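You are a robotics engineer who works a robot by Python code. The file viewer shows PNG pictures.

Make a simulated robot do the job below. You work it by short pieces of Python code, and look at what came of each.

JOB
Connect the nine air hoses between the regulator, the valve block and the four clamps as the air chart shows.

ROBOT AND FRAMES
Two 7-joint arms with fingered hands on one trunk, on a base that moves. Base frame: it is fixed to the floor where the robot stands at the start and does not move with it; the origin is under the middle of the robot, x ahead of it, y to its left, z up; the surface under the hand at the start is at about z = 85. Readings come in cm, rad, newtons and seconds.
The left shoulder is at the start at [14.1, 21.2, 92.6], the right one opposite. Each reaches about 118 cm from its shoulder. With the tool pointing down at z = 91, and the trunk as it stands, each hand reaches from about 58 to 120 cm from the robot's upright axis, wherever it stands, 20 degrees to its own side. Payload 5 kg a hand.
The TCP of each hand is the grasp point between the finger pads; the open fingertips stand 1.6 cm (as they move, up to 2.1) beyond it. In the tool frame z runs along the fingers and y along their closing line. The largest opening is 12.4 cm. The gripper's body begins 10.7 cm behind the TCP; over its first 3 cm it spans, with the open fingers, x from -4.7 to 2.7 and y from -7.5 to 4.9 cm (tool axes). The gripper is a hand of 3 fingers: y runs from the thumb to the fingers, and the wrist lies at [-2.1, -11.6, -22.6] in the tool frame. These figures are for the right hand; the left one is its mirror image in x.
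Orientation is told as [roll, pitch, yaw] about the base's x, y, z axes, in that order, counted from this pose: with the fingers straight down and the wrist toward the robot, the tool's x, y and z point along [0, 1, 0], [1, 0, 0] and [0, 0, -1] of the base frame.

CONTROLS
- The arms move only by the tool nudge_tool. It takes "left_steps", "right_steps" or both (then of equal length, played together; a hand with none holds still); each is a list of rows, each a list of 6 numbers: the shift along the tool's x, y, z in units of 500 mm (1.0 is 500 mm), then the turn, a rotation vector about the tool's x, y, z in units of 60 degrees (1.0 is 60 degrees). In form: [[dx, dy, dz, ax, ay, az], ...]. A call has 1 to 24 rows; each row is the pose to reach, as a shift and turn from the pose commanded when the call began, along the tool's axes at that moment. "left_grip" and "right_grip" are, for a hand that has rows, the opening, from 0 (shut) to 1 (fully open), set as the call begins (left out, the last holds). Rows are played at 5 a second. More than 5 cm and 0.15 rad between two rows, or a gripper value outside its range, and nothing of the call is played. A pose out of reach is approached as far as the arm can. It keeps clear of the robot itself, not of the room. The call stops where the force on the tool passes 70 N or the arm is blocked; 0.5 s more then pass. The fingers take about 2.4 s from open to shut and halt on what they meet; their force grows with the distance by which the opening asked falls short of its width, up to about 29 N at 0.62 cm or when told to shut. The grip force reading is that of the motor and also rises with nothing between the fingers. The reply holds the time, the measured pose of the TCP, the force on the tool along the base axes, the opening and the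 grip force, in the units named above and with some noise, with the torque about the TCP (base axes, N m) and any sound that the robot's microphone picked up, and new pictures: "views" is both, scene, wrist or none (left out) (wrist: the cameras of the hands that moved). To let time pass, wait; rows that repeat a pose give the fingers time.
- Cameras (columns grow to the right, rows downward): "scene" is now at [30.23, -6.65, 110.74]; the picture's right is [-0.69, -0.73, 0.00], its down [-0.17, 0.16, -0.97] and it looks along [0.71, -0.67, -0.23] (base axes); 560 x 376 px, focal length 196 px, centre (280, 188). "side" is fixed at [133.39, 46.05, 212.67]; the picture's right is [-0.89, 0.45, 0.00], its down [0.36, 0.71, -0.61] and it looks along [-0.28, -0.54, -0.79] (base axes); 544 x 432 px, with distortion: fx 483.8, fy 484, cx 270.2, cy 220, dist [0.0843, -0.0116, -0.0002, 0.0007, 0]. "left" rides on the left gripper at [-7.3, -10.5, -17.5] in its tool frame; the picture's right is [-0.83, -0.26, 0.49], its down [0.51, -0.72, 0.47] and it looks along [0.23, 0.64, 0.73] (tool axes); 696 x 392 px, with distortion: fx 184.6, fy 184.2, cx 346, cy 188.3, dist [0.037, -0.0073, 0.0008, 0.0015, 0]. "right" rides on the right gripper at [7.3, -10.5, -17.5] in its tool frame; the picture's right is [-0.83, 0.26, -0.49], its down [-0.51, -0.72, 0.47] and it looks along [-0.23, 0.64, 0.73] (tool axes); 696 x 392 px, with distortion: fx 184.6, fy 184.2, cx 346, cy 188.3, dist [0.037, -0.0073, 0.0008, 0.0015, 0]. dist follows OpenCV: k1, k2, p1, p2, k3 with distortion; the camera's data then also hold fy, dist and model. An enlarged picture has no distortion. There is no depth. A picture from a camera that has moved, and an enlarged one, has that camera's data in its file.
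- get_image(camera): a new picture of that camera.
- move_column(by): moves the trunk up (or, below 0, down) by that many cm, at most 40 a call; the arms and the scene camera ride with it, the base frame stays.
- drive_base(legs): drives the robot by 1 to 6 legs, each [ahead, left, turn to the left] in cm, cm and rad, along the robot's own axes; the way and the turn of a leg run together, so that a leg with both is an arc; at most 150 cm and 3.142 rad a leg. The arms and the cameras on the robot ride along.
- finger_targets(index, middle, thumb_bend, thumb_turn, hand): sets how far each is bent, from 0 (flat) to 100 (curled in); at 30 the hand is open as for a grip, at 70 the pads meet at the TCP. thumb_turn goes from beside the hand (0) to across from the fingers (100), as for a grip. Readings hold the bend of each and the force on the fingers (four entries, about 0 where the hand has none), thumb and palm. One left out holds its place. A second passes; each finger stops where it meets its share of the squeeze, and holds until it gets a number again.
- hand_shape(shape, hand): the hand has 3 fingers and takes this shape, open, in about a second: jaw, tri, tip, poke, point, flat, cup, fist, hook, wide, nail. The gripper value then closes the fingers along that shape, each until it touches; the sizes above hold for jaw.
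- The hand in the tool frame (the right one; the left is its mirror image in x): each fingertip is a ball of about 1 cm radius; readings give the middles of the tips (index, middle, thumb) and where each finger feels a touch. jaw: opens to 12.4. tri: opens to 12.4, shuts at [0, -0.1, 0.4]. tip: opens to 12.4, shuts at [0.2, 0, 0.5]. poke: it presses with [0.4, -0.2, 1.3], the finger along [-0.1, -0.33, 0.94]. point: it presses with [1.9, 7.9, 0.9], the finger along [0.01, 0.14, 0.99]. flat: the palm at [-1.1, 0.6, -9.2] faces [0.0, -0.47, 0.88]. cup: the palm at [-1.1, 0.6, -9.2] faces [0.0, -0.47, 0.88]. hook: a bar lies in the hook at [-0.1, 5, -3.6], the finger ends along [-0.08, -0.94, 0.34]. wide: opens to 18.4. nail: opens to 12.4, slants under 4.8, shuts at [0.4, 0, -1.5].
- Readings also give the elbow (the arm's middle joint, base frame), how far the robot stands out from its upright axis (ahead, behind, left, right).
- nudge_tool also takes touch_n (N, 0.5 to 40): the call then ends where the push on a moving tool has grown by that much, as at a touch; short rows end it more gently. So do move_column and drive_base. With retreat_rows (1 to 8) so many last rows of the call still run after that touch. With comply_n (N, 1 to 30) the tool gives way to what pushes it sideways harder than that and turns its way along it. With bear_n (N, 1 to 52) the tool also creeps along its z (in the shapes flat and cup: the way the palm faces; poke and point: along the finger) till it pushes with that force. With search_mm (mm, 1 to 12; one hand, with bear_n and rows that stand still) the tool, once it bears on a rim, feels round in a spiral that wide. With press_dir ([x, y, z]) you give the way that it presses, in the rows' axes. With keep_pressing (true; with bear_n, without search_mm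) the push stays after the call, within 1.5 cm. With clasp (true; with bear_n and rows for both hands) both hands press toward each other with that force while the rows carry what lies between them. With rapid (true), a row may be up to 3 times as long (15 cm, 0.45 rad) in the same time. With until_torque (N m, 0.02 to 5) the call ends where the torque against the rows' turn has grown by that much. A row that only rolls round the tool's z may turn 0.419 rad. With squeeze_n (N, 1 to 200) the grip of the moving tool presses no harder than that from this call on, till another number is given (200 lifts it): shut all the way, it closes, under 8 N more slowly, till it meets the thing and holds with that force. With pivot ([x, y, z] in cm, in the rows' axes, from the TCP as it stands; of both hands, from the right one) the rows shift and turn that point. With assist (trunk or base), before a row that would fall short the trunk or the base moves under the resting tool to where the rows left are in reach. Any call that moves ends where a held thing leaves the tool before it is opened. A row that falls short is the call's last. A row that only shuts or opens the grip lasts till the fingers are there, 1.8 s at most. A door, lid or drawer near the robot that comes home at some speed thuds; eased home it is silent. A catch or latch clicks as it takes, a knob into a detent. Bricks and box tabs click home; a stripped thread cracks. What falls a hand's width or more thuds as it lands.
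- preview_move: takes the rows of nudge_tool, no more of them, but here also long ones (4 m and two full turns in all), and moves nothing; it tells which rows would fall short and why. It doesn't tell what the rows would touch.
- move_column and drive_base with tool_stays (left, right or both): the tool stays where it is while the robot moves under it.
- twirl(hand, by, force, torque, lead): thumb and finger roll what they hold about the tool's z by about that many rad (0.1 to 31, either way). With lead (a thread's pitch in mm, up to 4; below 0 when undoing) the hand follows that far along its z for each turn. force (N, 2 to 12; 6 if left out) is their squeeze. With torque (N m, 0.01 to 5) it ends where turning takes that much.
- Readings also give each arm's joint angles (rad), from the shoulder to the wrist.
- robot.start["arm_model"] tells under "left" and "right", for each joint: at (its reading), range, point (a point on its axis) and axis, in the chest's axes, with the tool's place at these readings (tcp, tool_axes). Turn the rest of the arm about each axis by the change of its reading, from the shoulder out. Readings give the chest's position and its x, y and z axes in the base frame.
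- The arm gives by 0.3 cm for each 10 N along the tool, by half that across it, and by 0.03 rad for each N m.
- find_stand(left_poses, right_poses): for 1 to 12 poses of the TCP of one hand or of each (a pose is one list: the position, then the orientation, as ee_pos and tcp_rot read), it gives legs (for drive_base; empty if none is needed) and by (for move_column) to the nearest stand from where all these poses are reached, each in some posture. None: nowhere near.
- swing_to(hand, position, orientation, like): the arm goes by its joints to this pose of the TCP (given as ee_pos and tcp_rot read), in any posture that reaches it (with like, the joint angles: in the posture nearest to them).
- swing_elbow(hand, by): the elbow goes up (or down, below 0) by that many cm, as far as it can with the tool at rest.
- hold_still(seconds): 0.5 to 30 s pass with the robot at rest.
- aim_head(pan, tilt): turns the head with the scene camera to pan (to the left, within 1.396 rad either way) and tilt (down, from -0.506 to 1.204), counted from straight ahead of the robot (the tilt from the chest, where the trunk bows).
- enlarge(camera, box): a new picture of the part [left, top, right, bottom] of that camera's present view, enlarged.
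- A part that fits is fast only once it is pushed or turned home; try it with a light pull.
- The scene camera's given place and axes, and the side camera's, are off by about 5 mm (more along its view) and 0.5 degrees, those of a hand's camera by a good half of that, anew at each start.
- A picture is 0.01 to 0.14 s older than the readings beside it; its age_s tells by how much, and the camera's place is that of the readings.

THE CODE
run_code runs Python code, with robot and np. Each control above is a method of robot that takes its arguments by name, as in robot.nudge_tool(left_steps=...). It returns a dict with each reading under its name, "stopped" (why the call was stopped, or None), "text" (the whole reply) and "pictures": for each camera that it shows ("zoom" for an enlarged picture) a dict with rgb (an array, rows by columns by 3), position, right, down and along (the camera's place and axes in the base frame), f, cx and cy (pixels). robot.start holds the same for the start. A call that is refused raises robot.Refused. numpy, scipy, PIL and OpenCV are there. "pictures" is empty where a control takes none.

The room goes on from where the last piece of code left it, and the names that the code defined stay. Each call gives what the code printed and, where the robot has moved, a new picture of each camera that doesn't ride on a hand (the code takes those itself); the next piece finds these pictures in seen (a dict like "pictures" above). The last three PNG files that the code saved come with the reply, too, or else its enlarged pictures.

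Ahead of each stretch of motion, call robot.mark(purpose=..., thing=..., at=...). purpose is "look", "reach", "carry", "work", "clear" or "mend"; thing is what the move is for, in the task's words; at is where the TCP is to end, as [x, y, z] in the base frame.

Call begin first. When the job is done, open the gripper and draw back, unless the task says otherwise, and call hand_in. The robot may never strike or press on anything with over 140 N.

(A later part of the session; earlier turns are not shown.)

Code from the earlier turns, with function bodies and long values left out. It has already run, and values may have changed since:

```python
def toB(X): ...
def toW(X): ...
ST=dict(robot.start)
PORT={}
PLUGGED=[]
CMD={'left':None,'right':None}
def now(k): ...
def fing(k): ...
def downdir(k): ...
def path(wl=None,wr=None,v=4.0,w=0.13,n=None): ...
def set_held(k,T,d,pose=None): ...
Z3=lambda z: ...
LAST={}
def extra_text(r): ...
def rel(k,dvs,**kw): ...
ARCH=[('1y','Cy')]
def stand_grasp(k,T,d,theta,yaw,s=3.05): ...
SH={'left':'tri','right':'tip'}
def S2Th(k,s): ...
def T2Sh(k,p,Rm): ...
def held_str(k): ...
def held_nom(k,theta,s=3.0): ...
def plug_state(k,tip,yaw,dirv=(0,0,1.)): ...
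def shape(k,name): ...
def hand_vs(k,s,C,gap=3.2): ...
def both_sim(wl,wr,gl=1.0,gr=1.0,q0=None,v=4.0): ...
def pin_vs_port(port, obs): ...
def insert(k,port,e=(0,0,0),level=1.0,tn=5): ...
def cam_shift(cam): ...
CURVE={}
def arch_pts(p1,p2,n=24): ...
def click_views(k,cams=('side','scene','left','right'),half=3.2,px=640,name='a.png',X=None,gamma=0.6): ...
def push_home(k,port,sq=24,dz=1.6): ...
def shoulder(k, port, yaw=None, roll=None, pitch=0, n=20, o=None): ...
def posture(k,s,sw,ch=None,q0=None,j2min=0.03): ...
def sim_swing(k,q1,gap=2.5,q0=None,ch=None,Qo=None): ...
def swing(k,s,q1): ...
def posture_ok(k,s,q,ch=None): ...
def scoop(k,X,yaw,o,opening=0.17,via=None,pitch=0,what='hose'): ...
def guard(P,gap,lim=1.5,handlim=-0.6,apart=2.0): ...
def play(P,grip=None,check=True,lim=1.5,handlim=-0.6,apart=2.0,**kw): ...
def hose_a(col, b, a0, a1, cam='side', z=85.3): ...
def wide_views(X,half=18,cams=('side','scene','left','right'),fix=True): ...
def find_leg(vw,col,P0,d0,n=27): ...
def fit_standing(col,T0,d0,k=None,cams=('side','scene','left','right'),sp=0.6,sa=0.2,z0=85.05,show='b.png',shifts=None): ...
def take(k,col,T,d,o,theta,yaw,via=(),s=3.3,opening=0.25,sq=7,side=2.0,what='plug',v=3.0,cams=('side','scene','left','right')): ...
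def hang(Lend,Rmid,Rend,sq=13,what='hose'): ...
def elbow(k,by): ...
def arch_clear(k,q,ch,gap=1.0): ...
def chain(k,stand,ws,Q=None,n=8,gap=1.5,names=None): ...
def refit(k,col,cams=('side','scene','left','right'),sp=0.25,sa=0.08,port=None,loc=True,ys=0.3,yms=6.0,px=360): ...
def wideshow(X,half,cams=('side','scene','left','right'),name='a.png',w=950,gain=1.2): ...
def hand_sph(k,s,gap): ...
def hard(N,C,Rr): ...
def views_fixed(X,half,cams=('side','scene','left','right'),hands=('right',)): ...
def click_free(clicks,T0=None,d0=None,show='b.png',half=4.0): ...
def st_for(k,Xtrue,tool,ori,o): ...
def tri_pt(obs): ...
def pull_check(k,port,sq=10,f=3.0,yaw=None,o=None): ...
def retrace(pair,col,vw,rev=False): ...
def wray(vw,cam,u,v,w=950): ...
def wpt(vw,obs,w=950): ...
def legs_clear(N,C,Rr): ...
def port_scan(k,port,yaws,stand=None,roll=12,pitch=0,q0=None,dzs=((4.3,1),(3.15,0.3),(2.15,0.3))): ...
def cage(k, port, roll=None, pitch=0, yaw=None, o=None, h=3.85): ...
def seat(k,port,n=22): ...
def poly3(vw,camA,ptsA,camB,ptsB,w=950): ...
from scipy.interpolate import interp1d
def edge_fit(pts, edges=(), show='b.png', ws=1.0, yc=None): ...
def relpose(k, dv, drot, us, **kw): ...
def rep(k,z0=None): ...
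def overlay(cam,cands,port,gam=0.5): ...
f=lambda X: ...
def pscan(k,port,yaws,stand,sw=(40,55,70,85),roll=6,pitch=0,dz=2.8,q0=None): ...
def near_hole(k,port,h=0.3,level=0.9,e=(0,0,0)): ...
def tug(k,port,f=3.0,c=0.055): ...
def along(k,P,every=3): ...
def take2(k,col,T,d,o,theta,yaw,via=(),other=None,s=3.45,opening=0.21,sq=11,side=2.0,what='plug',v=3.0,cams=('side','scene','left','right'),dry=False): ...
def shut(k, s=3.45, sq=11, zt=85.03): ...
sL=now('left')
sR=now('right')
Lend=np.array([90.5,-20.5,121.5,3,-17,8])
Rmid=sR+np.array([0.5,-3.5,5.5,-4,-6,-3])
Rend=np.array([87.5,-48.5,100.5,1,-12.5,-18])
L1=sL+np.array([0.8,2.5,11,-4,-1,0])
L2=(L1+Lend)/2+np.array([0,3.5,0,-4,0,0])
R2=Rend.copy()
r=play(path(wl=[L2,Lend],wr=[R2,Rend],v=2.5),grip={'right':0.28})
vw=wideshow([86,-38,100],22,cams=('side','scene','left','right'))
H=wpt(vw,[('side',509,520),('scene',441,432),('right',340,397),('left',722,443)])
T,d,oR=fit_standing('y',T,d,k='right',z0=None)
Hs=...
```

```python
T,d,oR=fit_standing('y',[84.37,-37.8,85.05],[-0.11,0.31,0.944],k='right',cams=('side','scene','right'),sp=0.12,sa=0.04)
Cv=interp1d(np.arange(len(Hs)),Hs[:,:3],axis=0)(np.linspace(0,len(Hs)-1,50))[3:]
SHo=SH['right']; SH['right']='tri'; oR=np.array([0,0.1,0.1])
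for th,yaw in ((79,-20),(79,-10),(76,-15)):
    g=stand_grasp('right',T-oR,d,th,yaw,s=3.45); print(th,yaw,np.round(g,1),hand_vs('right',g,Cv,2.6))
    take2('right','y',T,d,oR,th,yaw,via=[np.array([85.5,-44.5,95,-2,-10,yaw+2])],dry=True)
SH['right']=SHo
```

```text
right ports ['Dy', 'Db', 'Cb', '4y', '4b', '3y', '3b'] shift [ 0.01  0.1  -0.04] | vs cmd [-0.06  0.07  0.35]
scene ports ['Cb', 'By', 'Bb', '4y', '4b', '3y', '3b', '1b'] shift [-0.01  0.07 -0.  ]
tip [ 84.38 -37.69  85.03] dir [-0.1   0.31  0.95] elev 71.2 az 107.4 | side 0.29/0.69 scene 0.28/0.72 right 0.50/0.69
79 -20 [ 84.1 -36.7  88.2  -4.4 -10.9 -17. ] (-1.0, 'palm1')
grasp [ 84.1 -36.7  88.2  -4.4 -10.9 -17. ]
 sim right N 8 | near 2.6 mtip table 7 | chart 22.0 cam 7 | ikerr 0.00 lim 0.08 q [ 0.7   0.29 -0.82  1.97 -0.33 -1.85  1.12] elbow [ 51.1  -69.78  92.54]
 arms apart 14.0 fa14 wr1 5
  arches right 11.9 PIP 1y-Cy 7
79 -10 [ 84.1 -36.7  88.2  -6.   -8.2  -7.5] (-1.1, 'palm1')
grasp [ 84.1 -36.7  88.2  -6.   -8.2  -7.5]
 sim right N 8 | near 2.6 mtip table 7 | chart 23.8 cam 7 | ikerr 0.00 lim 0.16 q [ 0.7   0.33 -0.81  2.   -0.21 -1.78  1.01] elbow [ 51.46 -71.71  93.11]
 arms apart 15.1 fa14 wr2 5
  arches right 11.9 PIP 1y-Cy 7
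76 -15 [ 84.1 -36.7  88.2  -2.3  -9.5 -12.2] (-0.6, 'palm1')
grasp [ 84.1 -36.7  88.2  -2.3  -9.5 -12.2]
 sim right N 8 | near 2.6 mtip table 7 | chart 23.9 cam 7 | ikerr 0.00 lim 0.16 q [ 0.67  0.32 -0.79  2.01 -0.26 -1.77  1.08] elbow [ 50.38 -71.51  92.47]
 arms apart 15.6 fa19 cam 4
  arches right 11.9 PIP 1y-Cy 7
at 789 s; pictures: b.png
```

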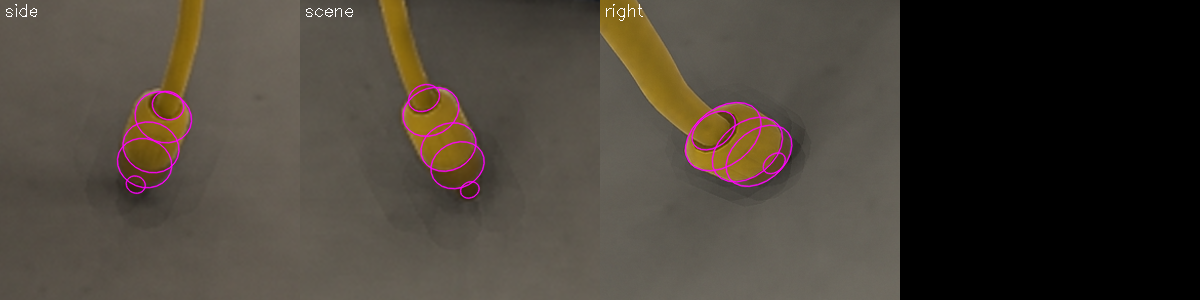

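```python
robot.mark(purpose='reach',thing='yellow plug for clamp D',at=toW(T+3.45*d).tolist())
shape('right','tri'); CMD['right']=None
take2('right','y',T,d,oR,77,-15,via=[np.array([85.5,-44.5,95,0,-10,-14])],v=2.0,what='yellow plug for clamp D')
```

```text
grasp [ 84.1 -36.7  88.2  -3.3  -9.5 -12.2]
 sim right N 11 | near 2.6 mtip table 10 | chart 23.5 cam 10 | ikerr 0.00 lim 0.15 q [ 0.68  0.31 -0.8   2.   -0.26 -1.78  1.08] elbow [ 50.68 -71.26  92.58]
 arms apart 15.2 fa14 wr2 7
  arches right 11.9 PIP 1y-Cy 10
right S [ 83.97 -36.74  88.03  -3.09  -9.63 -12.39] gap 2.62 grip 0.0 tips [1.14, 2.31, 0.45] [-0.02, -2.43, 0.44] ff 0.0 0.0 touch None F [0.5, 0.2, 0.4]
right ports ['Cb', '4y', '4b', '3y', '3b', '1b'] shift [ 0.02  0.06 -0.04] | vs cmd [ 0.02  0.1  -0.24]
right tip [ 84.44 -37.76  85.02] dir [-0.12  0.42  0.9 ] elev 63.7 az 106.2 | side 0.28/0.63 right 0.35/0.60
   in hand: theta 70.1 yawmis -3.3 pinch at 3.16 offset [ 0.21 -0.09  0.08] | moved [ 0.02 -0.08  0.33]
at 797 s; pictures: scene, side, a.png
```

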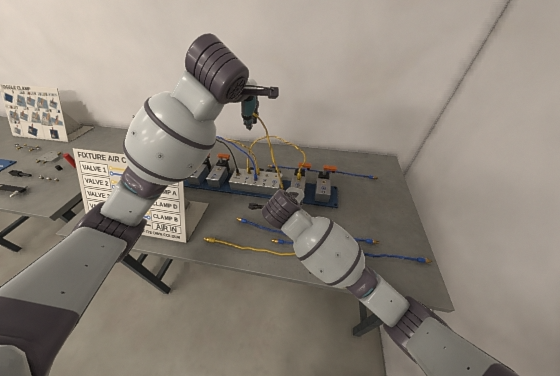

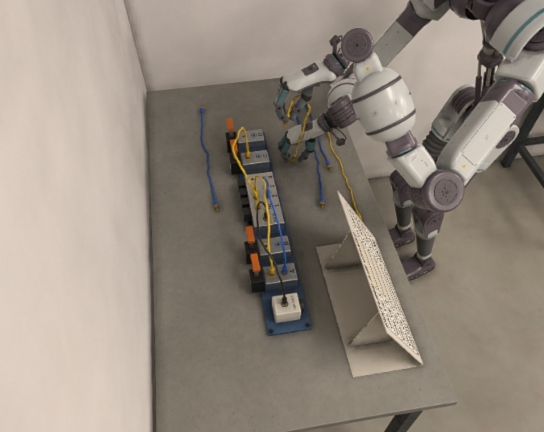

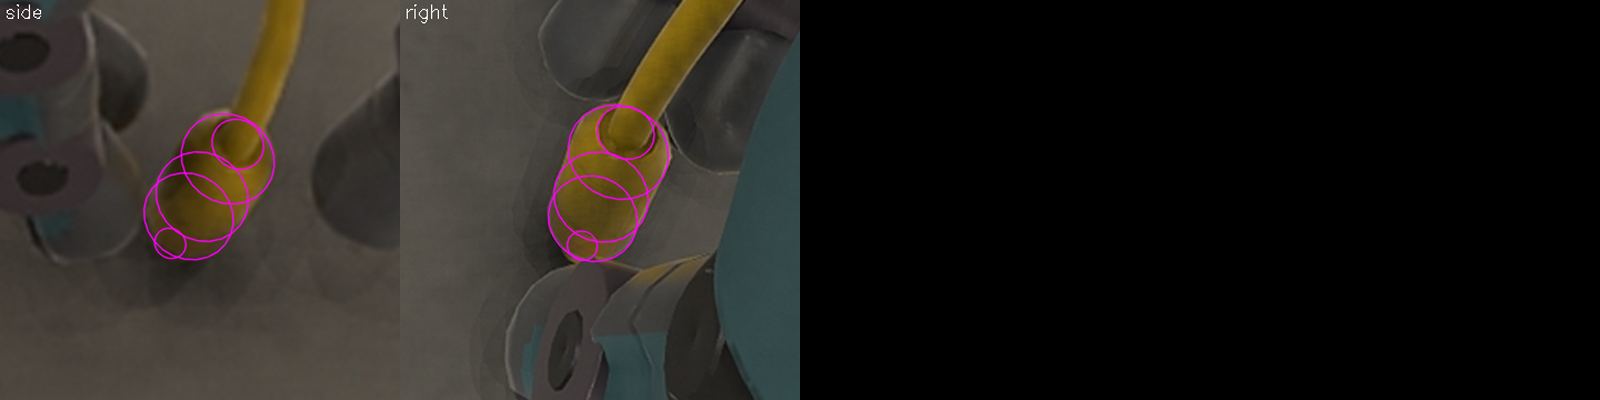

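```python
ok=shut('right',s=3.4,sq=10); print(ok)
sL=now('left'); sR=now('right'); print(held_str('left'))
port_scan('left','3y',(0,15,28,40,55),roll=6,dzs=((4.7,1),(2.3,1)))
```

```text
off (tool) [ 0.29 -0.1  -0.15]
  > stops so far: 1
  > stops so far: 1
right S [ 83.89 -36.38  88.16  -3.04  -9.68 -12.28] gap 0.69 grip 7.3 tips [1.28, 1.27, 0.44] [-0.01, -1.24, 0.33] ff 4.0 6.3 touch [[0.72, 0.82, 0.31], [-0.61, 0.73, 1.17], [0.06, -0.46, 0.47]] F [0.05, 0.06, 0.42]
   sank -88.16 F [0.03 0.07 0.42] M [-0.03 -0.03 -0.02] [4.0, 3.5, 0.0, 0.1, 6.3, 0.0] [[1.28, 1.27, 0.44], [-1.18, 1.07, 0.38], [-0.01, -1.24, 0.33]]
True
in hand: theta 80.7 yawmis 1.8 pinch at 3.45 offset [-0.  0. -0.]
0 chart 2.7 e0.0 lim0.69 j2 0.37  | 2.1 plug2y; lo 1.9 2y-Ay; hi -0.2 palm1 | 1.2 valve; lo 1.8 2b-Ab; hi 0.8 palm1
15 chart 5.2 e0.0 lim0.58 j2 0.33  | 1.8 plug2y; lo 1.4 2y-Ay; hi 0.2 palm1 | 1.2 valve; lo 1.3 2y-Ay; hi 0.5 palm1
28 chart 7.4 e0.0 lim0.47 j2 0.28  | 1.6 plug2y; lo 0.9 2y-Ay; hi 0.6 palm1 | 0.8 plug2y; lo 0.7 2y-Ay; hi -0.0 mMCP
40 chart 8.7 e0.0 lim0.37 j2 0.23  | 1.5 plug2y; lo 0.2 2y-Ay; hi -0.1 mprox | 0.4 plug2y; lo 0.0 2y-Ay; hi -0.8 mMCP
55 chart 10.2 e0.0 lim0.23 j2 0.17  | 1.6 plug2y; lo -0.4 2y-Ay; hi -1.0 mPIP | 0.3 plug2y; lo -1.0 2y-Ay; hi -1.2 mprox
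at 802 s; pictures: scene, side
```

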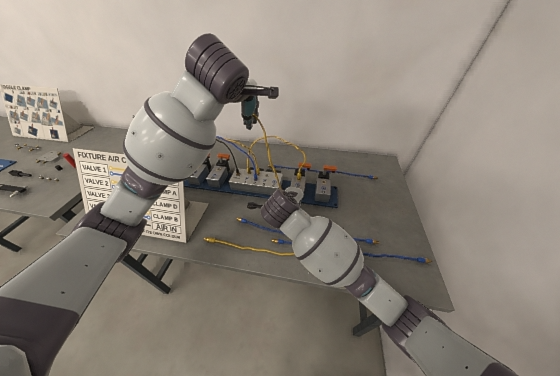

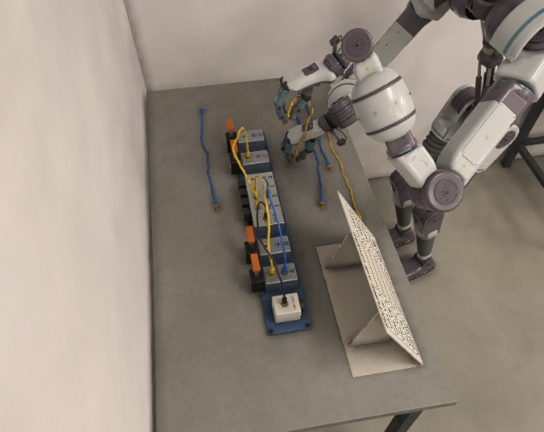

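```python
held_nom('left',81,3.45)
hov=plug_state('left',PORT['3y']+Z3(1.2)-np.array([0.05,-0.05,-0.1]),16); print(np.round(hov,1))
wl=[np.array([92,-23,116,0,-14,10]),np.array([96.5,-25,106,-4,-7,14]),hov+np.array([-1,-1.2,3.5,1,-1,0]),hov]
wr=[sR+np.array([1.5,-3,6,2,0,0]),np.array([90,-47,101,3,-10,-12]),np.array([93.5,-51,103,5,-8,-12]),np.array([94,-51.5,103,5,-8,-12])]
P,Q=both_sim(wl,wr,0.4,0.6,v=3.0); along('right',P,3)
for i in range(0,len(P['left'])):
    s=T2Sh('left',*P['left'][i]); print(i,np.round(s).astype(int),[ (''.join(ar),)+hand_vs('left',s,CURVE[ar],0.4) for ar in ARCH if hand_vs('left',s,CURVE[ar],0.4)[0]<1.0])
```

```text
[100.4 -22.2  95.9  -9.    0.   16. ]
 sim left N 12 | near 1.7 mtip plug2y 11 | chart 4.9 fa19 11 | ikerr 0.00 lim 0.22 q [ 1.01  0.33 -0.65  1.61  0.37 -1.44  0.79] elbow [ 50.41  -1.79 102.07]
 sim right N 12 | near 3.1 mtip table 0 | chart 23.6 cam 0 | ikerr 0.00 lim 0.17 q [ 0.77  0.5  -0.4   2.09  0.15 -1.73  0.88] elbow [ 55.08 -79.94  98.23]
 arms apart 6.1 cam cam 6
  arches left 0.2 mMCP 1y-Cy 11
  arches right 10.7 PIP 1y-Cy 4
0 [ 84 -37  89  -3 -10 -12] el [ 51 -71  92] sw 32 j6 0.22
3 [ 86 -41  96   0 -10 -12] el [ 53 -73  94] sw 34 j6 0.17
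6 [ 90 -47 101   3 -10 -12] el [ 54 -78  96] sw 36 j6 0.22
9 [ 94 -51 103   5  -8 -12] el [ 55 -80  98] sw 36 j6 0.27
11 [ 94 -52 103   5  -8 -12] el [ 55 -80  98] sw 36 j6 0.27
0 [ 91 -21 121   3 -17   8] []
1 [ 91 -22 119   2 -16   9] []
2 [ 92 -23 117   0 -14  10] []
3 [ 93 -24 114  -1 -13  11] []
4 [ 94 -24 112  -2 -11  12] []
5 [ 95 -25 109  -3  -9  13] []
6 [ 96 -25 106  -4  -7  14] []
7 [ 98 -25 103  -6  -4  15] []
8 [ 99 -24 101  -7  -2  16] []
9 [100 -23  98  -8  -1  16] []
10 [100 -22  96  -9   0  16] [('1yCy', 0.3, 'mMCP')]
11 [100 -22  96  -9   0  16] [('1yCy', 0.2, 'mMCP')]
at 802 s; pictures: none, as the robot has not moved
```

```python
wr[2][1]=-50; wr[3][1]=-50.5
P=path(wl=wl,wr=wr,v=2.7)
robot.mark(purpose='carry',thing='yellow hose to valve 3',at=S2Th('left',hov)[0].tolist())
r=play(P); print(extra_text(r)); rep('left'); rep('right')
click_views('left',X=PORT['3y']+Z3(2.6))
```

```text
stops so far: 1
left S [100.55 -22.15  96.18  -8.77   0.34  16.09] gap 0.14 grip 11.0 tips [-1.41, 0.67, 0.49] [0.12, -1.33, 0.28] ff 8.1 9.4 touch [[-0.62, 0.36, 0.42], [0.78, 0.59, 0.57], [-0.03, -0.58, 0.26]] F [-0.6, -0.2, -0.8]
   sank -96.18 F [-0.51 -0.37 -0.8 ] M [0.01 0.   0.01] [8.1, 8.5, 0.0, 0.1, 9.4, 0.0] [[-1.41, 0.67, 0.49], [1.26, 1.02, 0.49], [0.12, -1.33, 0.28]]
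right S [ 94.18 -50.63 102.83   5.1   -8.19 -12.16] gap 0.54 grip 6.8 tips [1.33, 1.24, 0.53] [-0.01, -1.24, 0.33] ff 5.2 5.5 touch [[0.65, 0.88, 0.4], [-0.61, 0.59, 1.05], [0.01, -0.4, 0.4]] F [0.5, 0.3, -0.1]
   sank -102.83 F [ 0.39  0.43 -0.1 ] M [-0.02  0.03  0.04] [5.2, 2.3, 0.0, 0.0, 5.5, 0.1] [[1.33, 1.24, 0.53], [-1.26, 0.97, 0.36], [-0.01, -1.24, 0.33]]
left ports ['Dy', 'Db', 'Cb', '4y', '4b', '3b', '1b'] shift [ 0.08 -0.21 -0.05] | vs cmd [ 0.04 -0.08  0.18]
right ports ['Dy', 'Db', 'Cb', '4y', '4b', '3y', '3b'] shift [0.07 0.01 0.  ] | vs cmd [ 0.19 -0.03 -0.17]
scene ports ['Dy', 'Db', 'Cb', '4y', '4b', '3y', '3b', '1b'] shift [-0.02  0.07  0.02]
['side', 'scene', 'left', 'right']
at 806 s; pictures: scene, side, a.png
```

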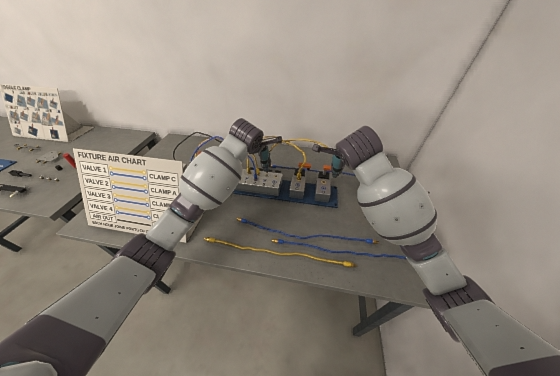

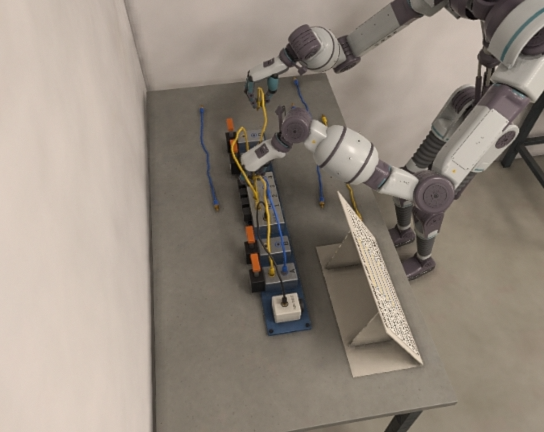

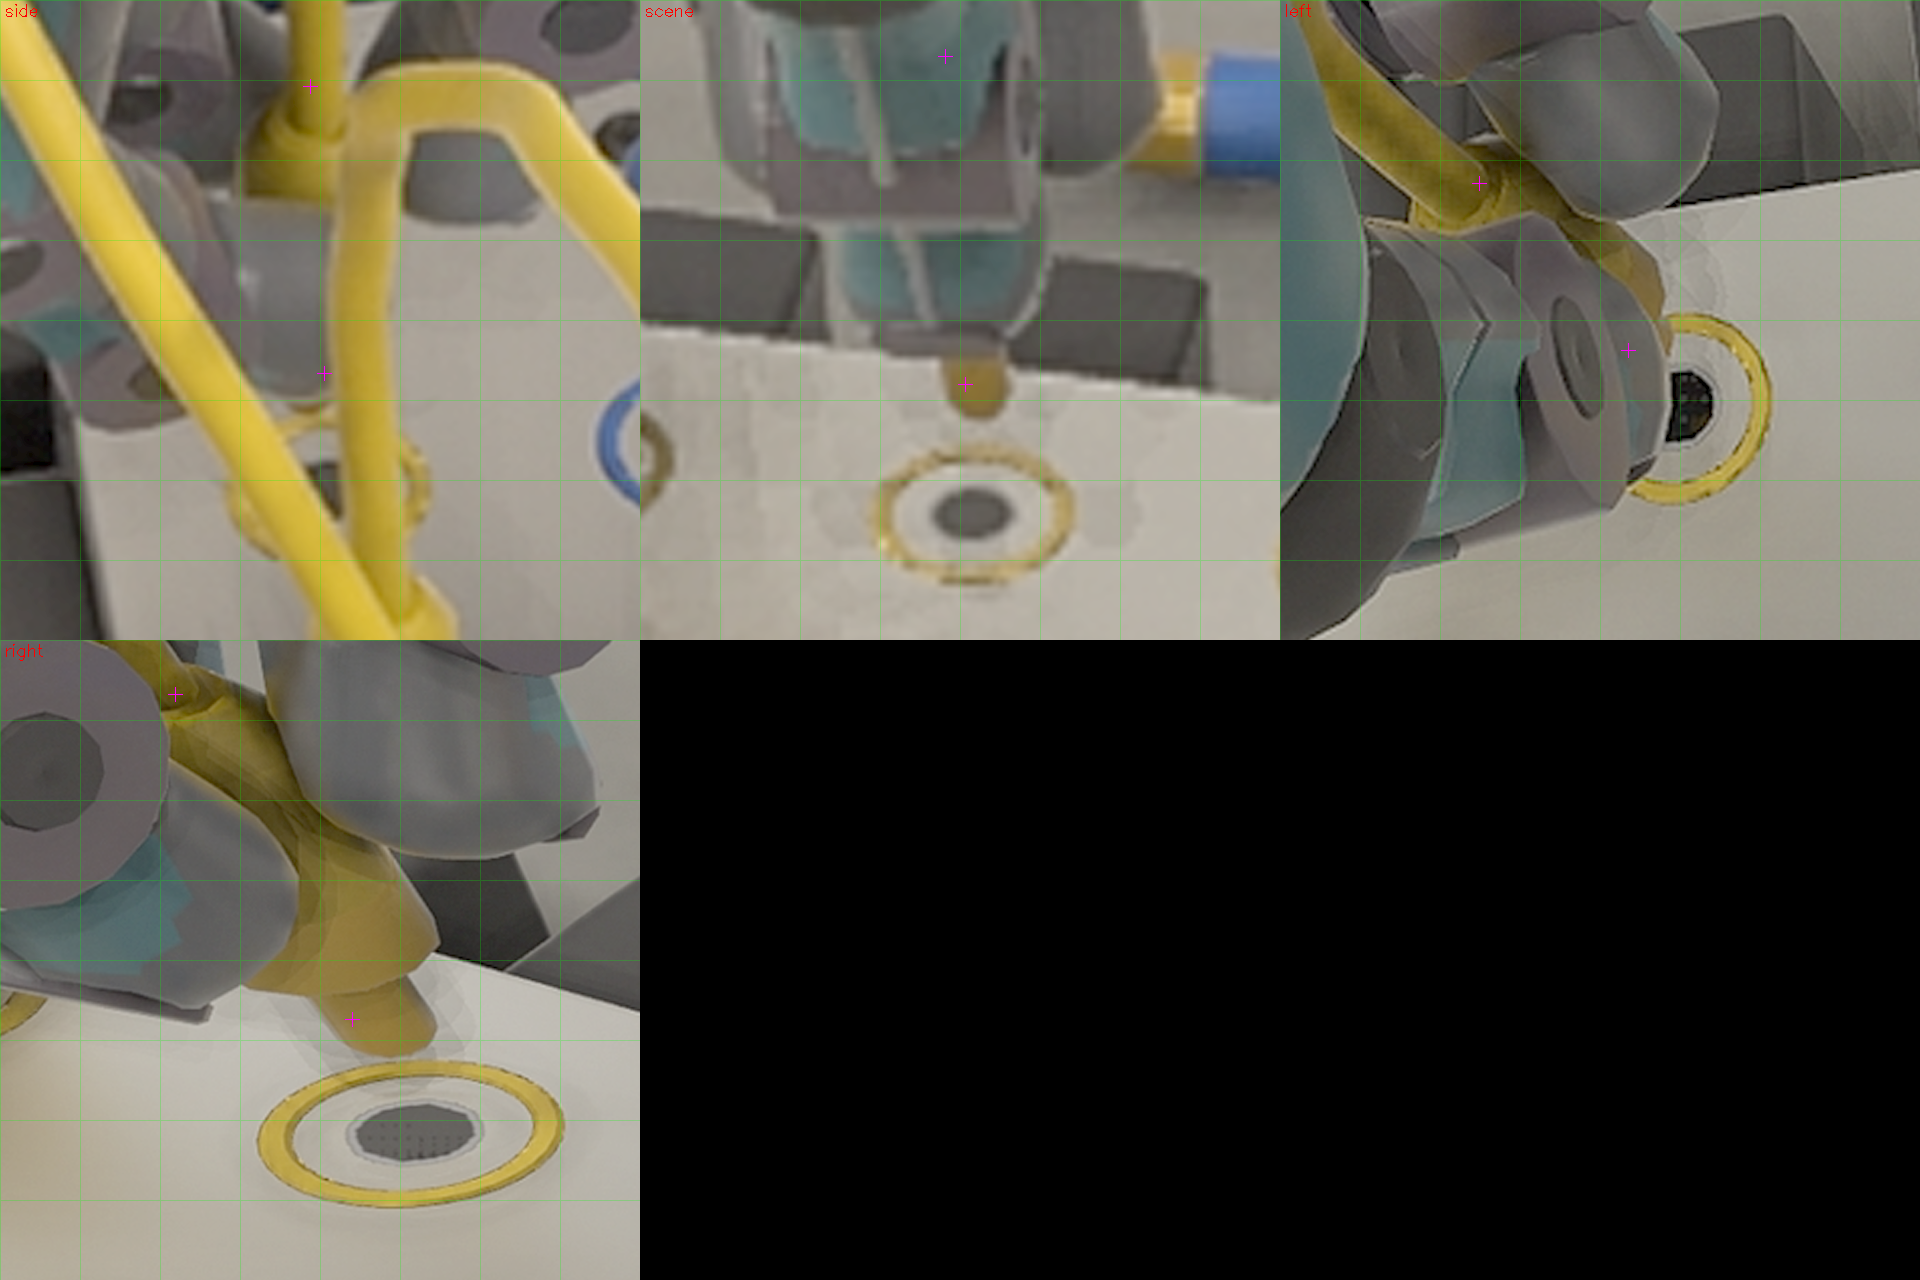

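```python
B=pin_vs_port('3y',[('scene',(335,387),(333,514)),('right',(384,381),(415,493))])
T,d=edge_fit([('scene',0.33,335,387),('right',0.33,384,381),('left',4.5,183,186),('side',4.5,316,112)],[('right',0.72,438,300,1.3),('right',0.72,243,345,1.3),('left',0.72,384,270,None),('side',0.74,243,175,None)],ws=0.3)
print(T+0.33*d-PORT['3y'])
```

```text
scene port off [ 0. -0.]
   right port off [-1.  0.]
ball - port [ 0.22 -0.05  1.54] miss [0.01, 0.01]
left tip [100.51 -22.38  92.52] dir [-0.01  0.07  1.  ] elev 85.9 az 95.7 | in hand: theta 85.3 yawmis 0.5 pinch at 3.54 offset [ 0.12  0.07 -0.01] | sd [0.08 0.06 0.06] chi 5.2
[ 0.04 -0.13  1.72]
at 806 s; pictures: b.png
```

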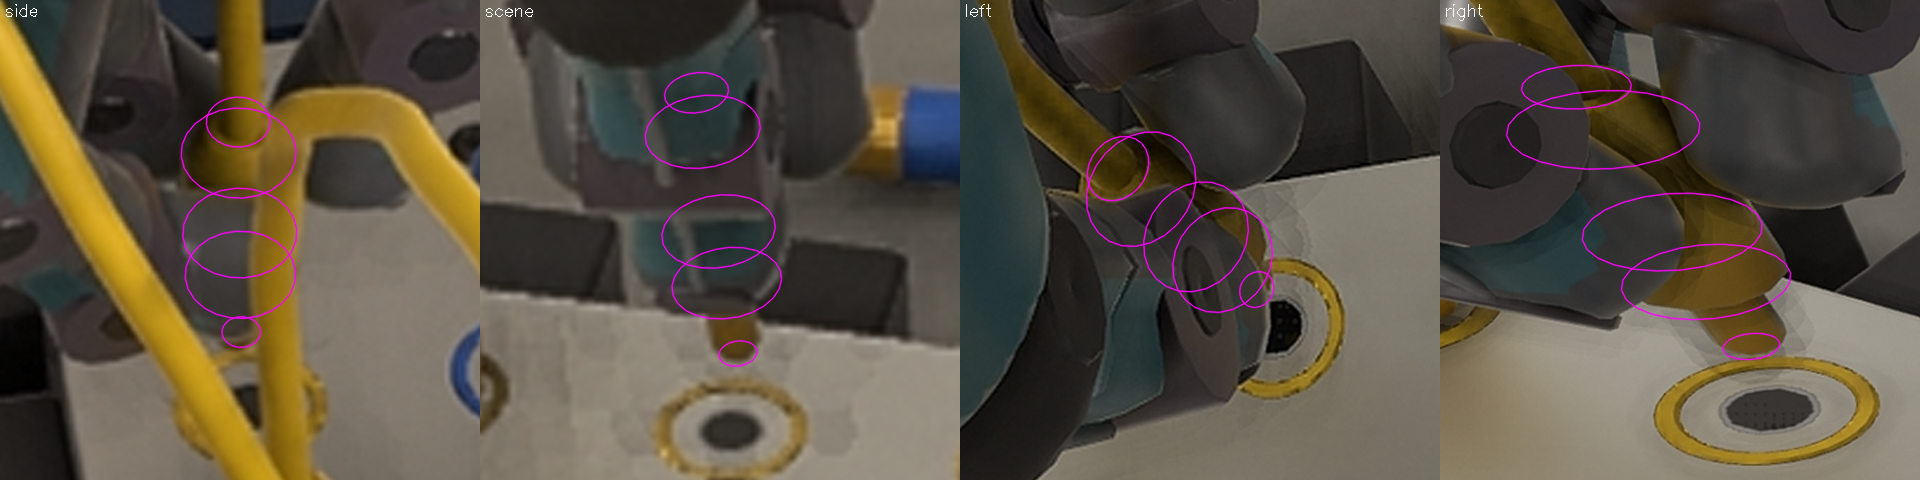

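```python
T,d,pose=LAST['left']; T=PORT['3y']+np.array([0.1,-0.1,1.65])-0.33*d; LAST['left']=(T,d,pose); set_held('left',T,d,pose)
near_hole('left','3y',h=0.25,level=0.8)
click_views('left',cams=('scene','left','right'),X=PORT['3y']+Z3(1.0),half=2.0)
```

```text
left S [100.39 -22.19  95.06  -5.84  -0.34  16.09] gap 0.14 grip 11.3 tips [-1.41, 0.67, 0.49] [0.12, -1.33, 0.28] ff 8.1 9.4 touch [[-0.69, 0.45, 0.37], [0.76, 0.6, 0.7], [-0.02, -0.52, 0.34]] F [1.0, -0.1, -1.1]
left ports ['Dy', 'Cb', '4y', '4b', '3b', '1b'] shift [ 0.04 -0.09 -0.09] | vs cmd [ 0.   -0.12  0.15]
right ports ['Dy', 'Db', 'Cb', '4y', '4b', '3b'] shift [0.09 0.   0.01] | vs cmd [ 0.24 -0.02 -0.13]
scene ports ['Dy', 'Db', 'Cb', '4y', '4b', '3b', '1b'] shift [-0.02  0.06  0.01]
['scene', 'left', 'right']
at 807 s; pictures: scene, side, a.png
```

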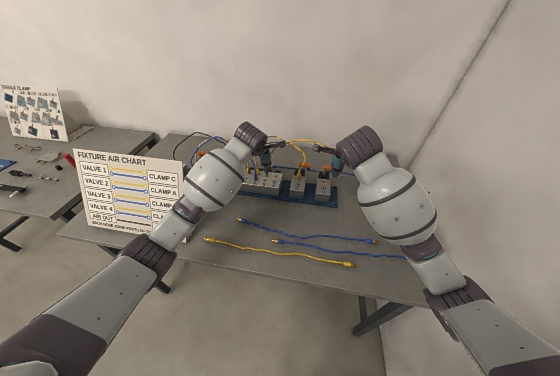

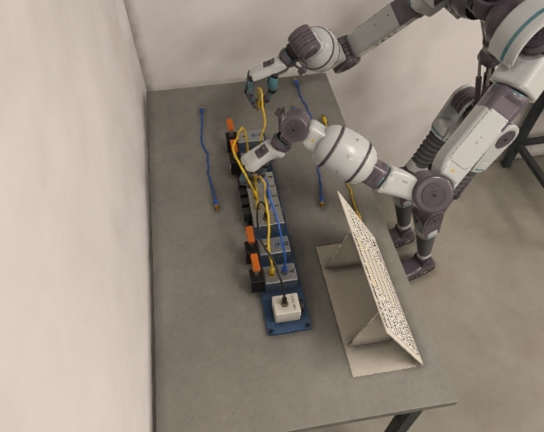

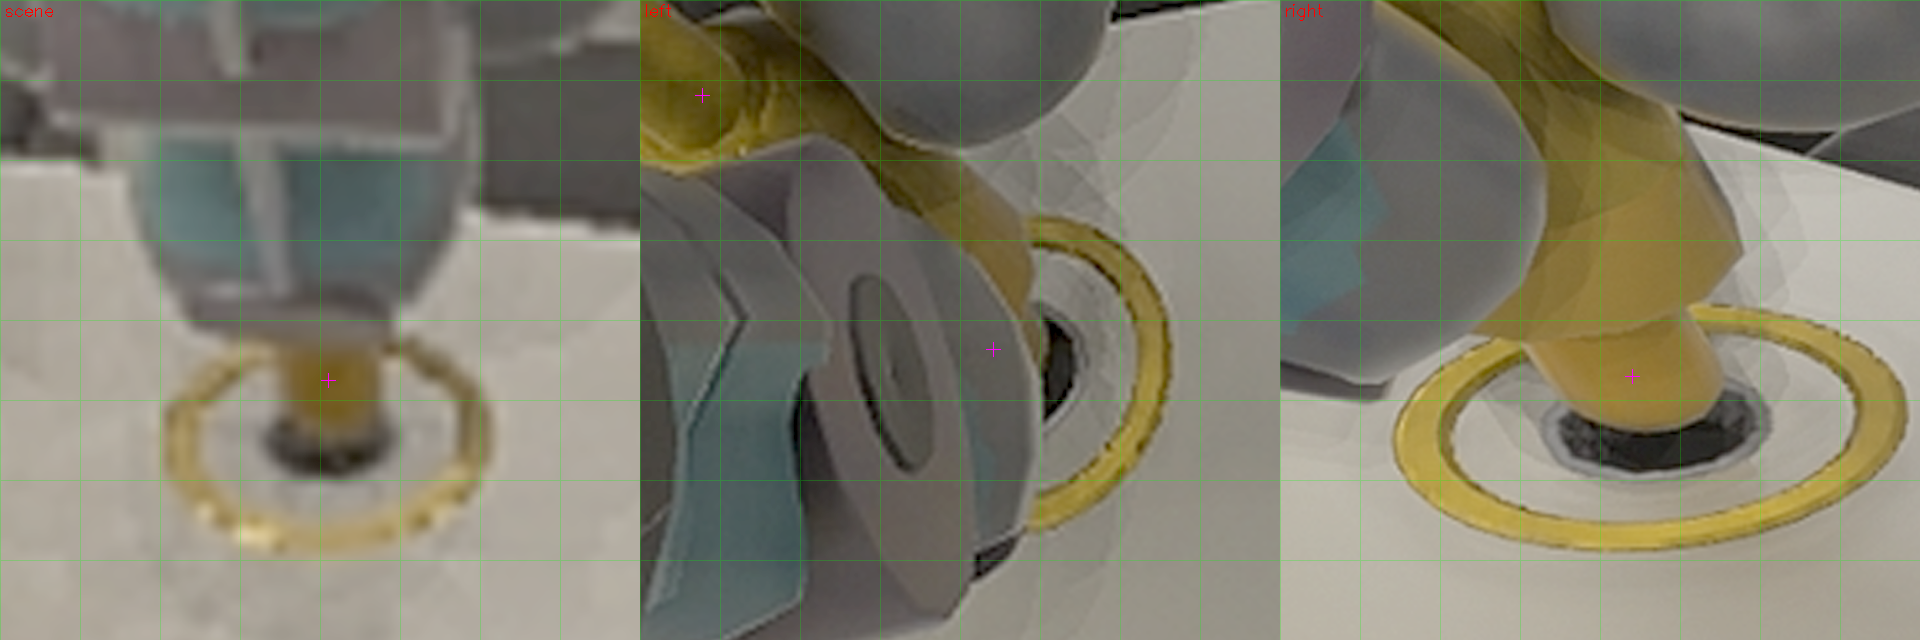

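```python
def plug_in(k,port,B,n=21,sq=13):
    e=B-PORT[port]; z0=now(k)[2]; h=max(0.05,e[2]-0.33); dv=np.r_[-e[:2],0]
    if np.linalg.norm(dv)>0.45: print('too far off'); return False
    first=[dv] if np.linalg.norm(dv)>0.08 else []
    r=rel(k,first+[dv+Z3(-x) for x in (0.5*h,h,h+0.25,h+0.5,h+0.75,h+1.0)],touch_n=5); rep(k,z0); dep=z0-now(k)[2]-h; print('depth %.2f'%dep)
    if dep<0.3: return False
    robot.mark(purpose='work',thing='press the plug home in port '+port,at=toW(PORT[port]+Z3(2.4)).tolist())
    r=relpose(k,[0,0,0],[0,0,0],(1,)*6,bear_n=n,press_dir=downdir(k),squeeze_n=sq,**{k+'_grip':0.0}); rep(k,z0)
    return 'snap' in r['text']
B=pin_vs_port('3y',[('scene',(331,388),(329,441)),('right',(358,376),(376,423)),('left',(352,349),(375,370))])
ok=plug_in('left','3y',B); print(ok)
click_views('left',cams=('scene','left','right'),X=PORT['3y']+Z3(1.0),half=2.4)
```

```text
scene port off [1. 2.]
   right port off [-3. -3.]
   left port off [-3. -4.]
ball - port [-0.01 -0.03  0.47] miss [0.0, 0.02, 0.02]
  > stops so far: 1 | stopped in row 6 (left hand): the force on the tool changed by as much as was asked; the commanded pose now lies on the row's line, as far along as the tool got
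left S [100.26 -21.96  94.13  -5.84  -0.34  16.14] gap 0.15 grip 11.2 tips [-1.41, 0.67, 0.49] [0.12, -1.33, 0.28] ff 8.8 8.9 touch [[-0.71, 0.41, 0.48], [0.68, 0.63, 0.75], [-0.07, -0.53, 0.36]] F [0.7, -0.4, -2.9]
   sank 0.93 F [ 0.79 -0.18 -2.9 ] M [0.   0.   0.01] [8.8, 8.6, 0.0, 0.1, 8.9, 0.0] [[-1.41, 0.67, 0.49], [1.26, 1.02, 0.49], [0.12, -1.33, 0.28]]
depth 0.79
  > heard: snap | stops so far: 1
left S [100.39 -22.09  93.47  -6.02  -0.74  16.14] gap 0.21 grip 12.7 tips [-1.41, 0.77, 0.49] [-0.01, -1.39, 0.32] ff 11.3 14.2 touch [[-0.71, 0.42, 0.52], [0.76, 0.63, 0.95], [-0.07, -0.54, 0.22]] F [0.71, 0.63, 10.92]
   sank 1.60 F [ 0.49  0.81 10.92] M [ 0.08 -0.1   0.01] [11.3, 13.0, 0.0, 0.0, 14.2, 0.0] [[-1.41, 0.77, 0.49], [1.23, 1.01, 0.54], [-0.01, -1.39, 0.32]]
True
left ports ['Dy', 'Cb', '4y', '4b', '3b', '1b'] shift [ 0.02 -0.15 -0.16] | vs cmd [-0.12 -0.15 -0.16]
right ports ['Dy', 'Db', 'Cb', '4y', '4b', '3b'] shift [ 0.13 -0.08 -0.02] | vs cmd [ 0.07 -0.06 -0.09]
scene ports ['Dy', 'Db', 'Cb', '4y', '4b', '3b', '1b'] shift [-0.03  0.06  0.03]
['scene', 'left', 'right']
at 810 s; pictures: scene, side, a.png
```

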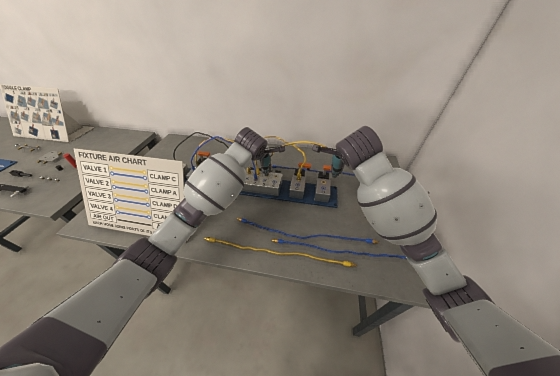

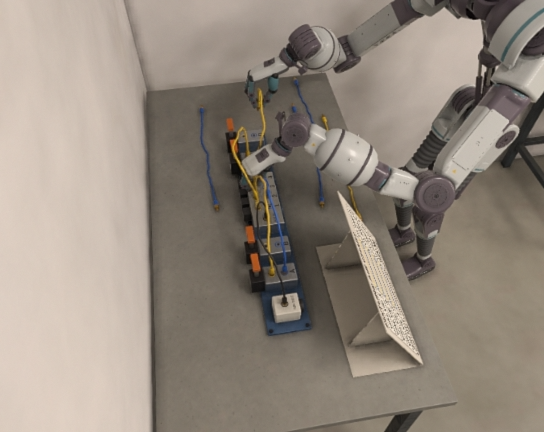

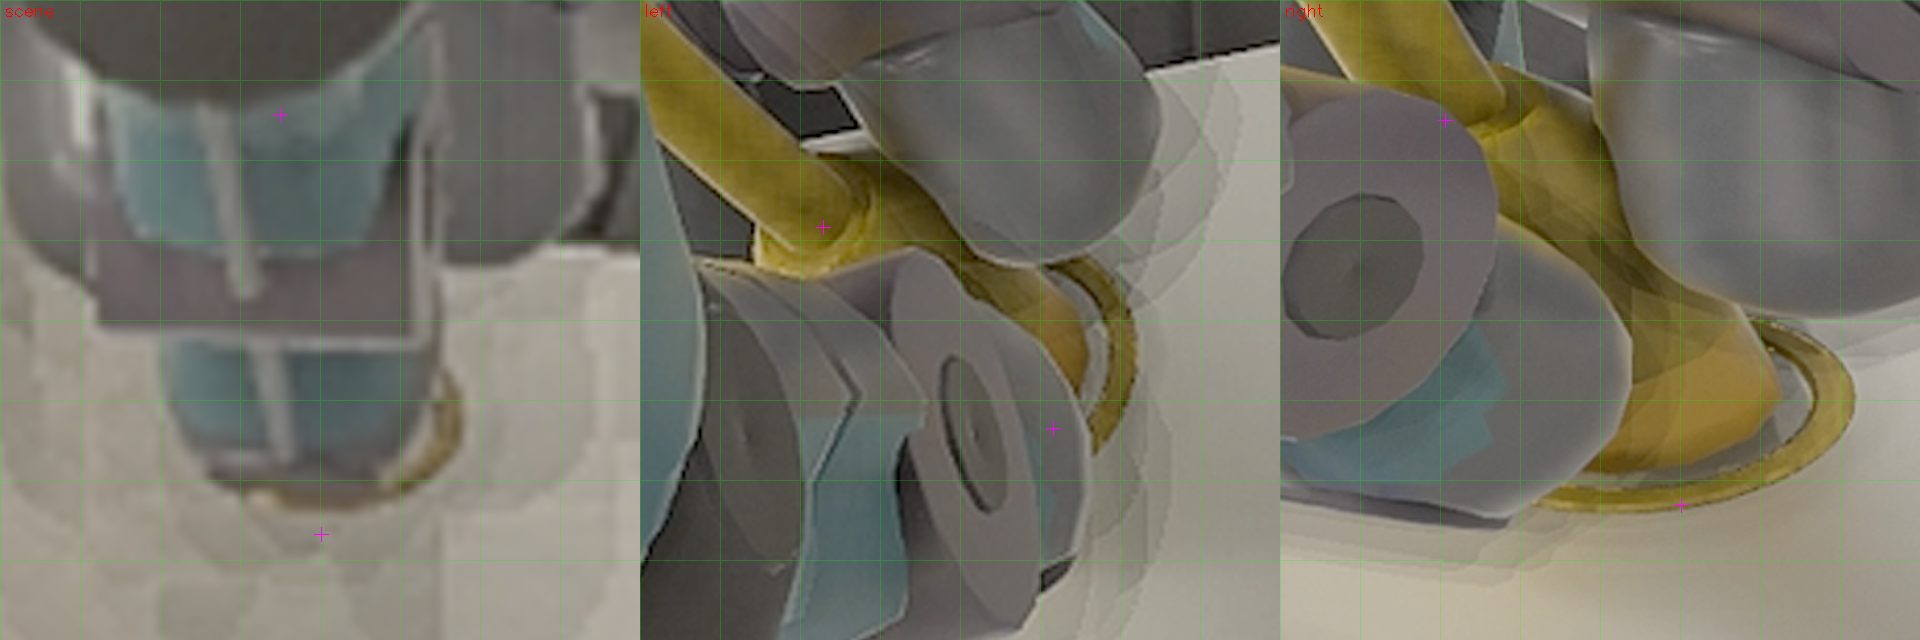

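```python
ok=tug('left','3y'); print(ok)
if ok: PLUGGED.append('3y')
port_scan('right','Dy',(-40,-25,-10,5,20,35),roll=12,dzs=((4.7,1),(2.3,0.8)))
click_views('right',cams=('side','scene','left','right'))
vw=wideshow([97,-36,104],18,cams=('side','scene','left','right'),name='b.png')
```

```text
> stops so far: 1
left S [100.4  -22.05  93.48  -5.79  -0.34  16.09] gap 0.14 grip 13.1 tips [-1.41, 0.77, 0.49] [-0.01, -1.39, 0.32] ff 9.3 11.6 touch [[-0.69, 0.32, 0.5], [0.76, 0.59, 0.85], [-0.03, -0.47, 0.22]] F [-0.21, 0.37, -1.36]
   sank -0.02 F [-0.31  0.29 -1.36] M [ 0.04 -0.03  0.  ] [9.3, 10.1, 0.1, 0.0, 11.6, 0.0] [[-1.41, 0.77, 0.49], [1.23, 1.01, 0.54], [-0.01, -1.39, 0.32]]
  > stops so far: 1
left S [100.44 -22.08  93.49  -5.84  -0.34  16.03] gap 0.17 grip 12.9 tips [-1.28, 0.72, 0.55] [-0.01, -1.39, 0.32] ff 8.9 11.5 touch [[-0.68, 0.54, 0.46], [0.65, 0.61, 0.8], [0.03, -0.45, 0.23]] F [-0.38, -0.25, -4.42]
   sank -0.03 F [-0.29 -0.35 -4.42] M [-0.02  0.01 -0.01] [8.9, 9.0, 0.1, 0.0, 11.5, 0.0] [[-1.28, 0.72, 0.55], [1.31, 0.98, 0.5], [-0.01, -1.39, 0.32]]
pull 4.4 N, hand rose 0.03
True
-40 chart 37.7 e0.0 lim0.23 j2 0.28  | 1.0 armD; lo 7.6 1y-Cy; hi 7.5 tIP | -0.0 armD; lo 7.5 1y-Cy; hi 6.9 thenar
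-25 chart 38.7 e0.0 lim0.36 j2 0.35  | 0.9 armD; lo 8.4 1y-Cy; hi 8.3 tIP | -0.3 armD; lo 8.7 1y-Cy; hi 8.1 thenar
-10 chart 40.7 e0.0 lim0.49 j2 0.42  | 0.9 armD; lo 8.0 1y-Cy; hi 7.9 DIP | -0.3 armD; lo 8.6 1y-Cy; hi 8.6 PIP
5 chart 43.4 e0.0 lim0.60 j2 0.48  | 0.6 armD; lo 7.7 1y-Cy; hi 7.4 imid | -0.4 armD; lo 8.0 1y-Cy; hi 7.6 PIP
20 chart 46.5 e0.0 lim0.68 j2 0.53  | 0.4 armD; lo 7.2 1y-Cy; hi 6.4 PIP | -0.7 armD; lo 7.0 1y-Cy; hi 6.7 PIP
35 chart 49.8 e0.0 lim0.71 j2 0.56  | 0.3 armD; lo 6.4 1y-Cy; hi 5.5 PIP | -0.8 armD; lo 6.1 1y-Cy; hi 5.8 PIP
right ports ['Dy', 'Db', 'Cb', '4y', '4b', '3b'] shift [ 0.15 -0.   -0.02] | vs cmd [ 0.27 -0.02 -0.08]
left ports ['Dy', 'Cb', '4y', '4b', '3b', '1b'] shift [ 0.13 -0.08 -0.17] | vs cmd [-0.09 -0.22 -0.07]
scene ports ['Dy', 'Db', 'Cb', '4y', '4b', '3b', '1b'] shift [-0.06  0.07  0.04]
['side', 'scene', 'right']
['side', 'scene', 'left', 'right']
at 812 s; pictures: scene, side, a.png, b.png
```

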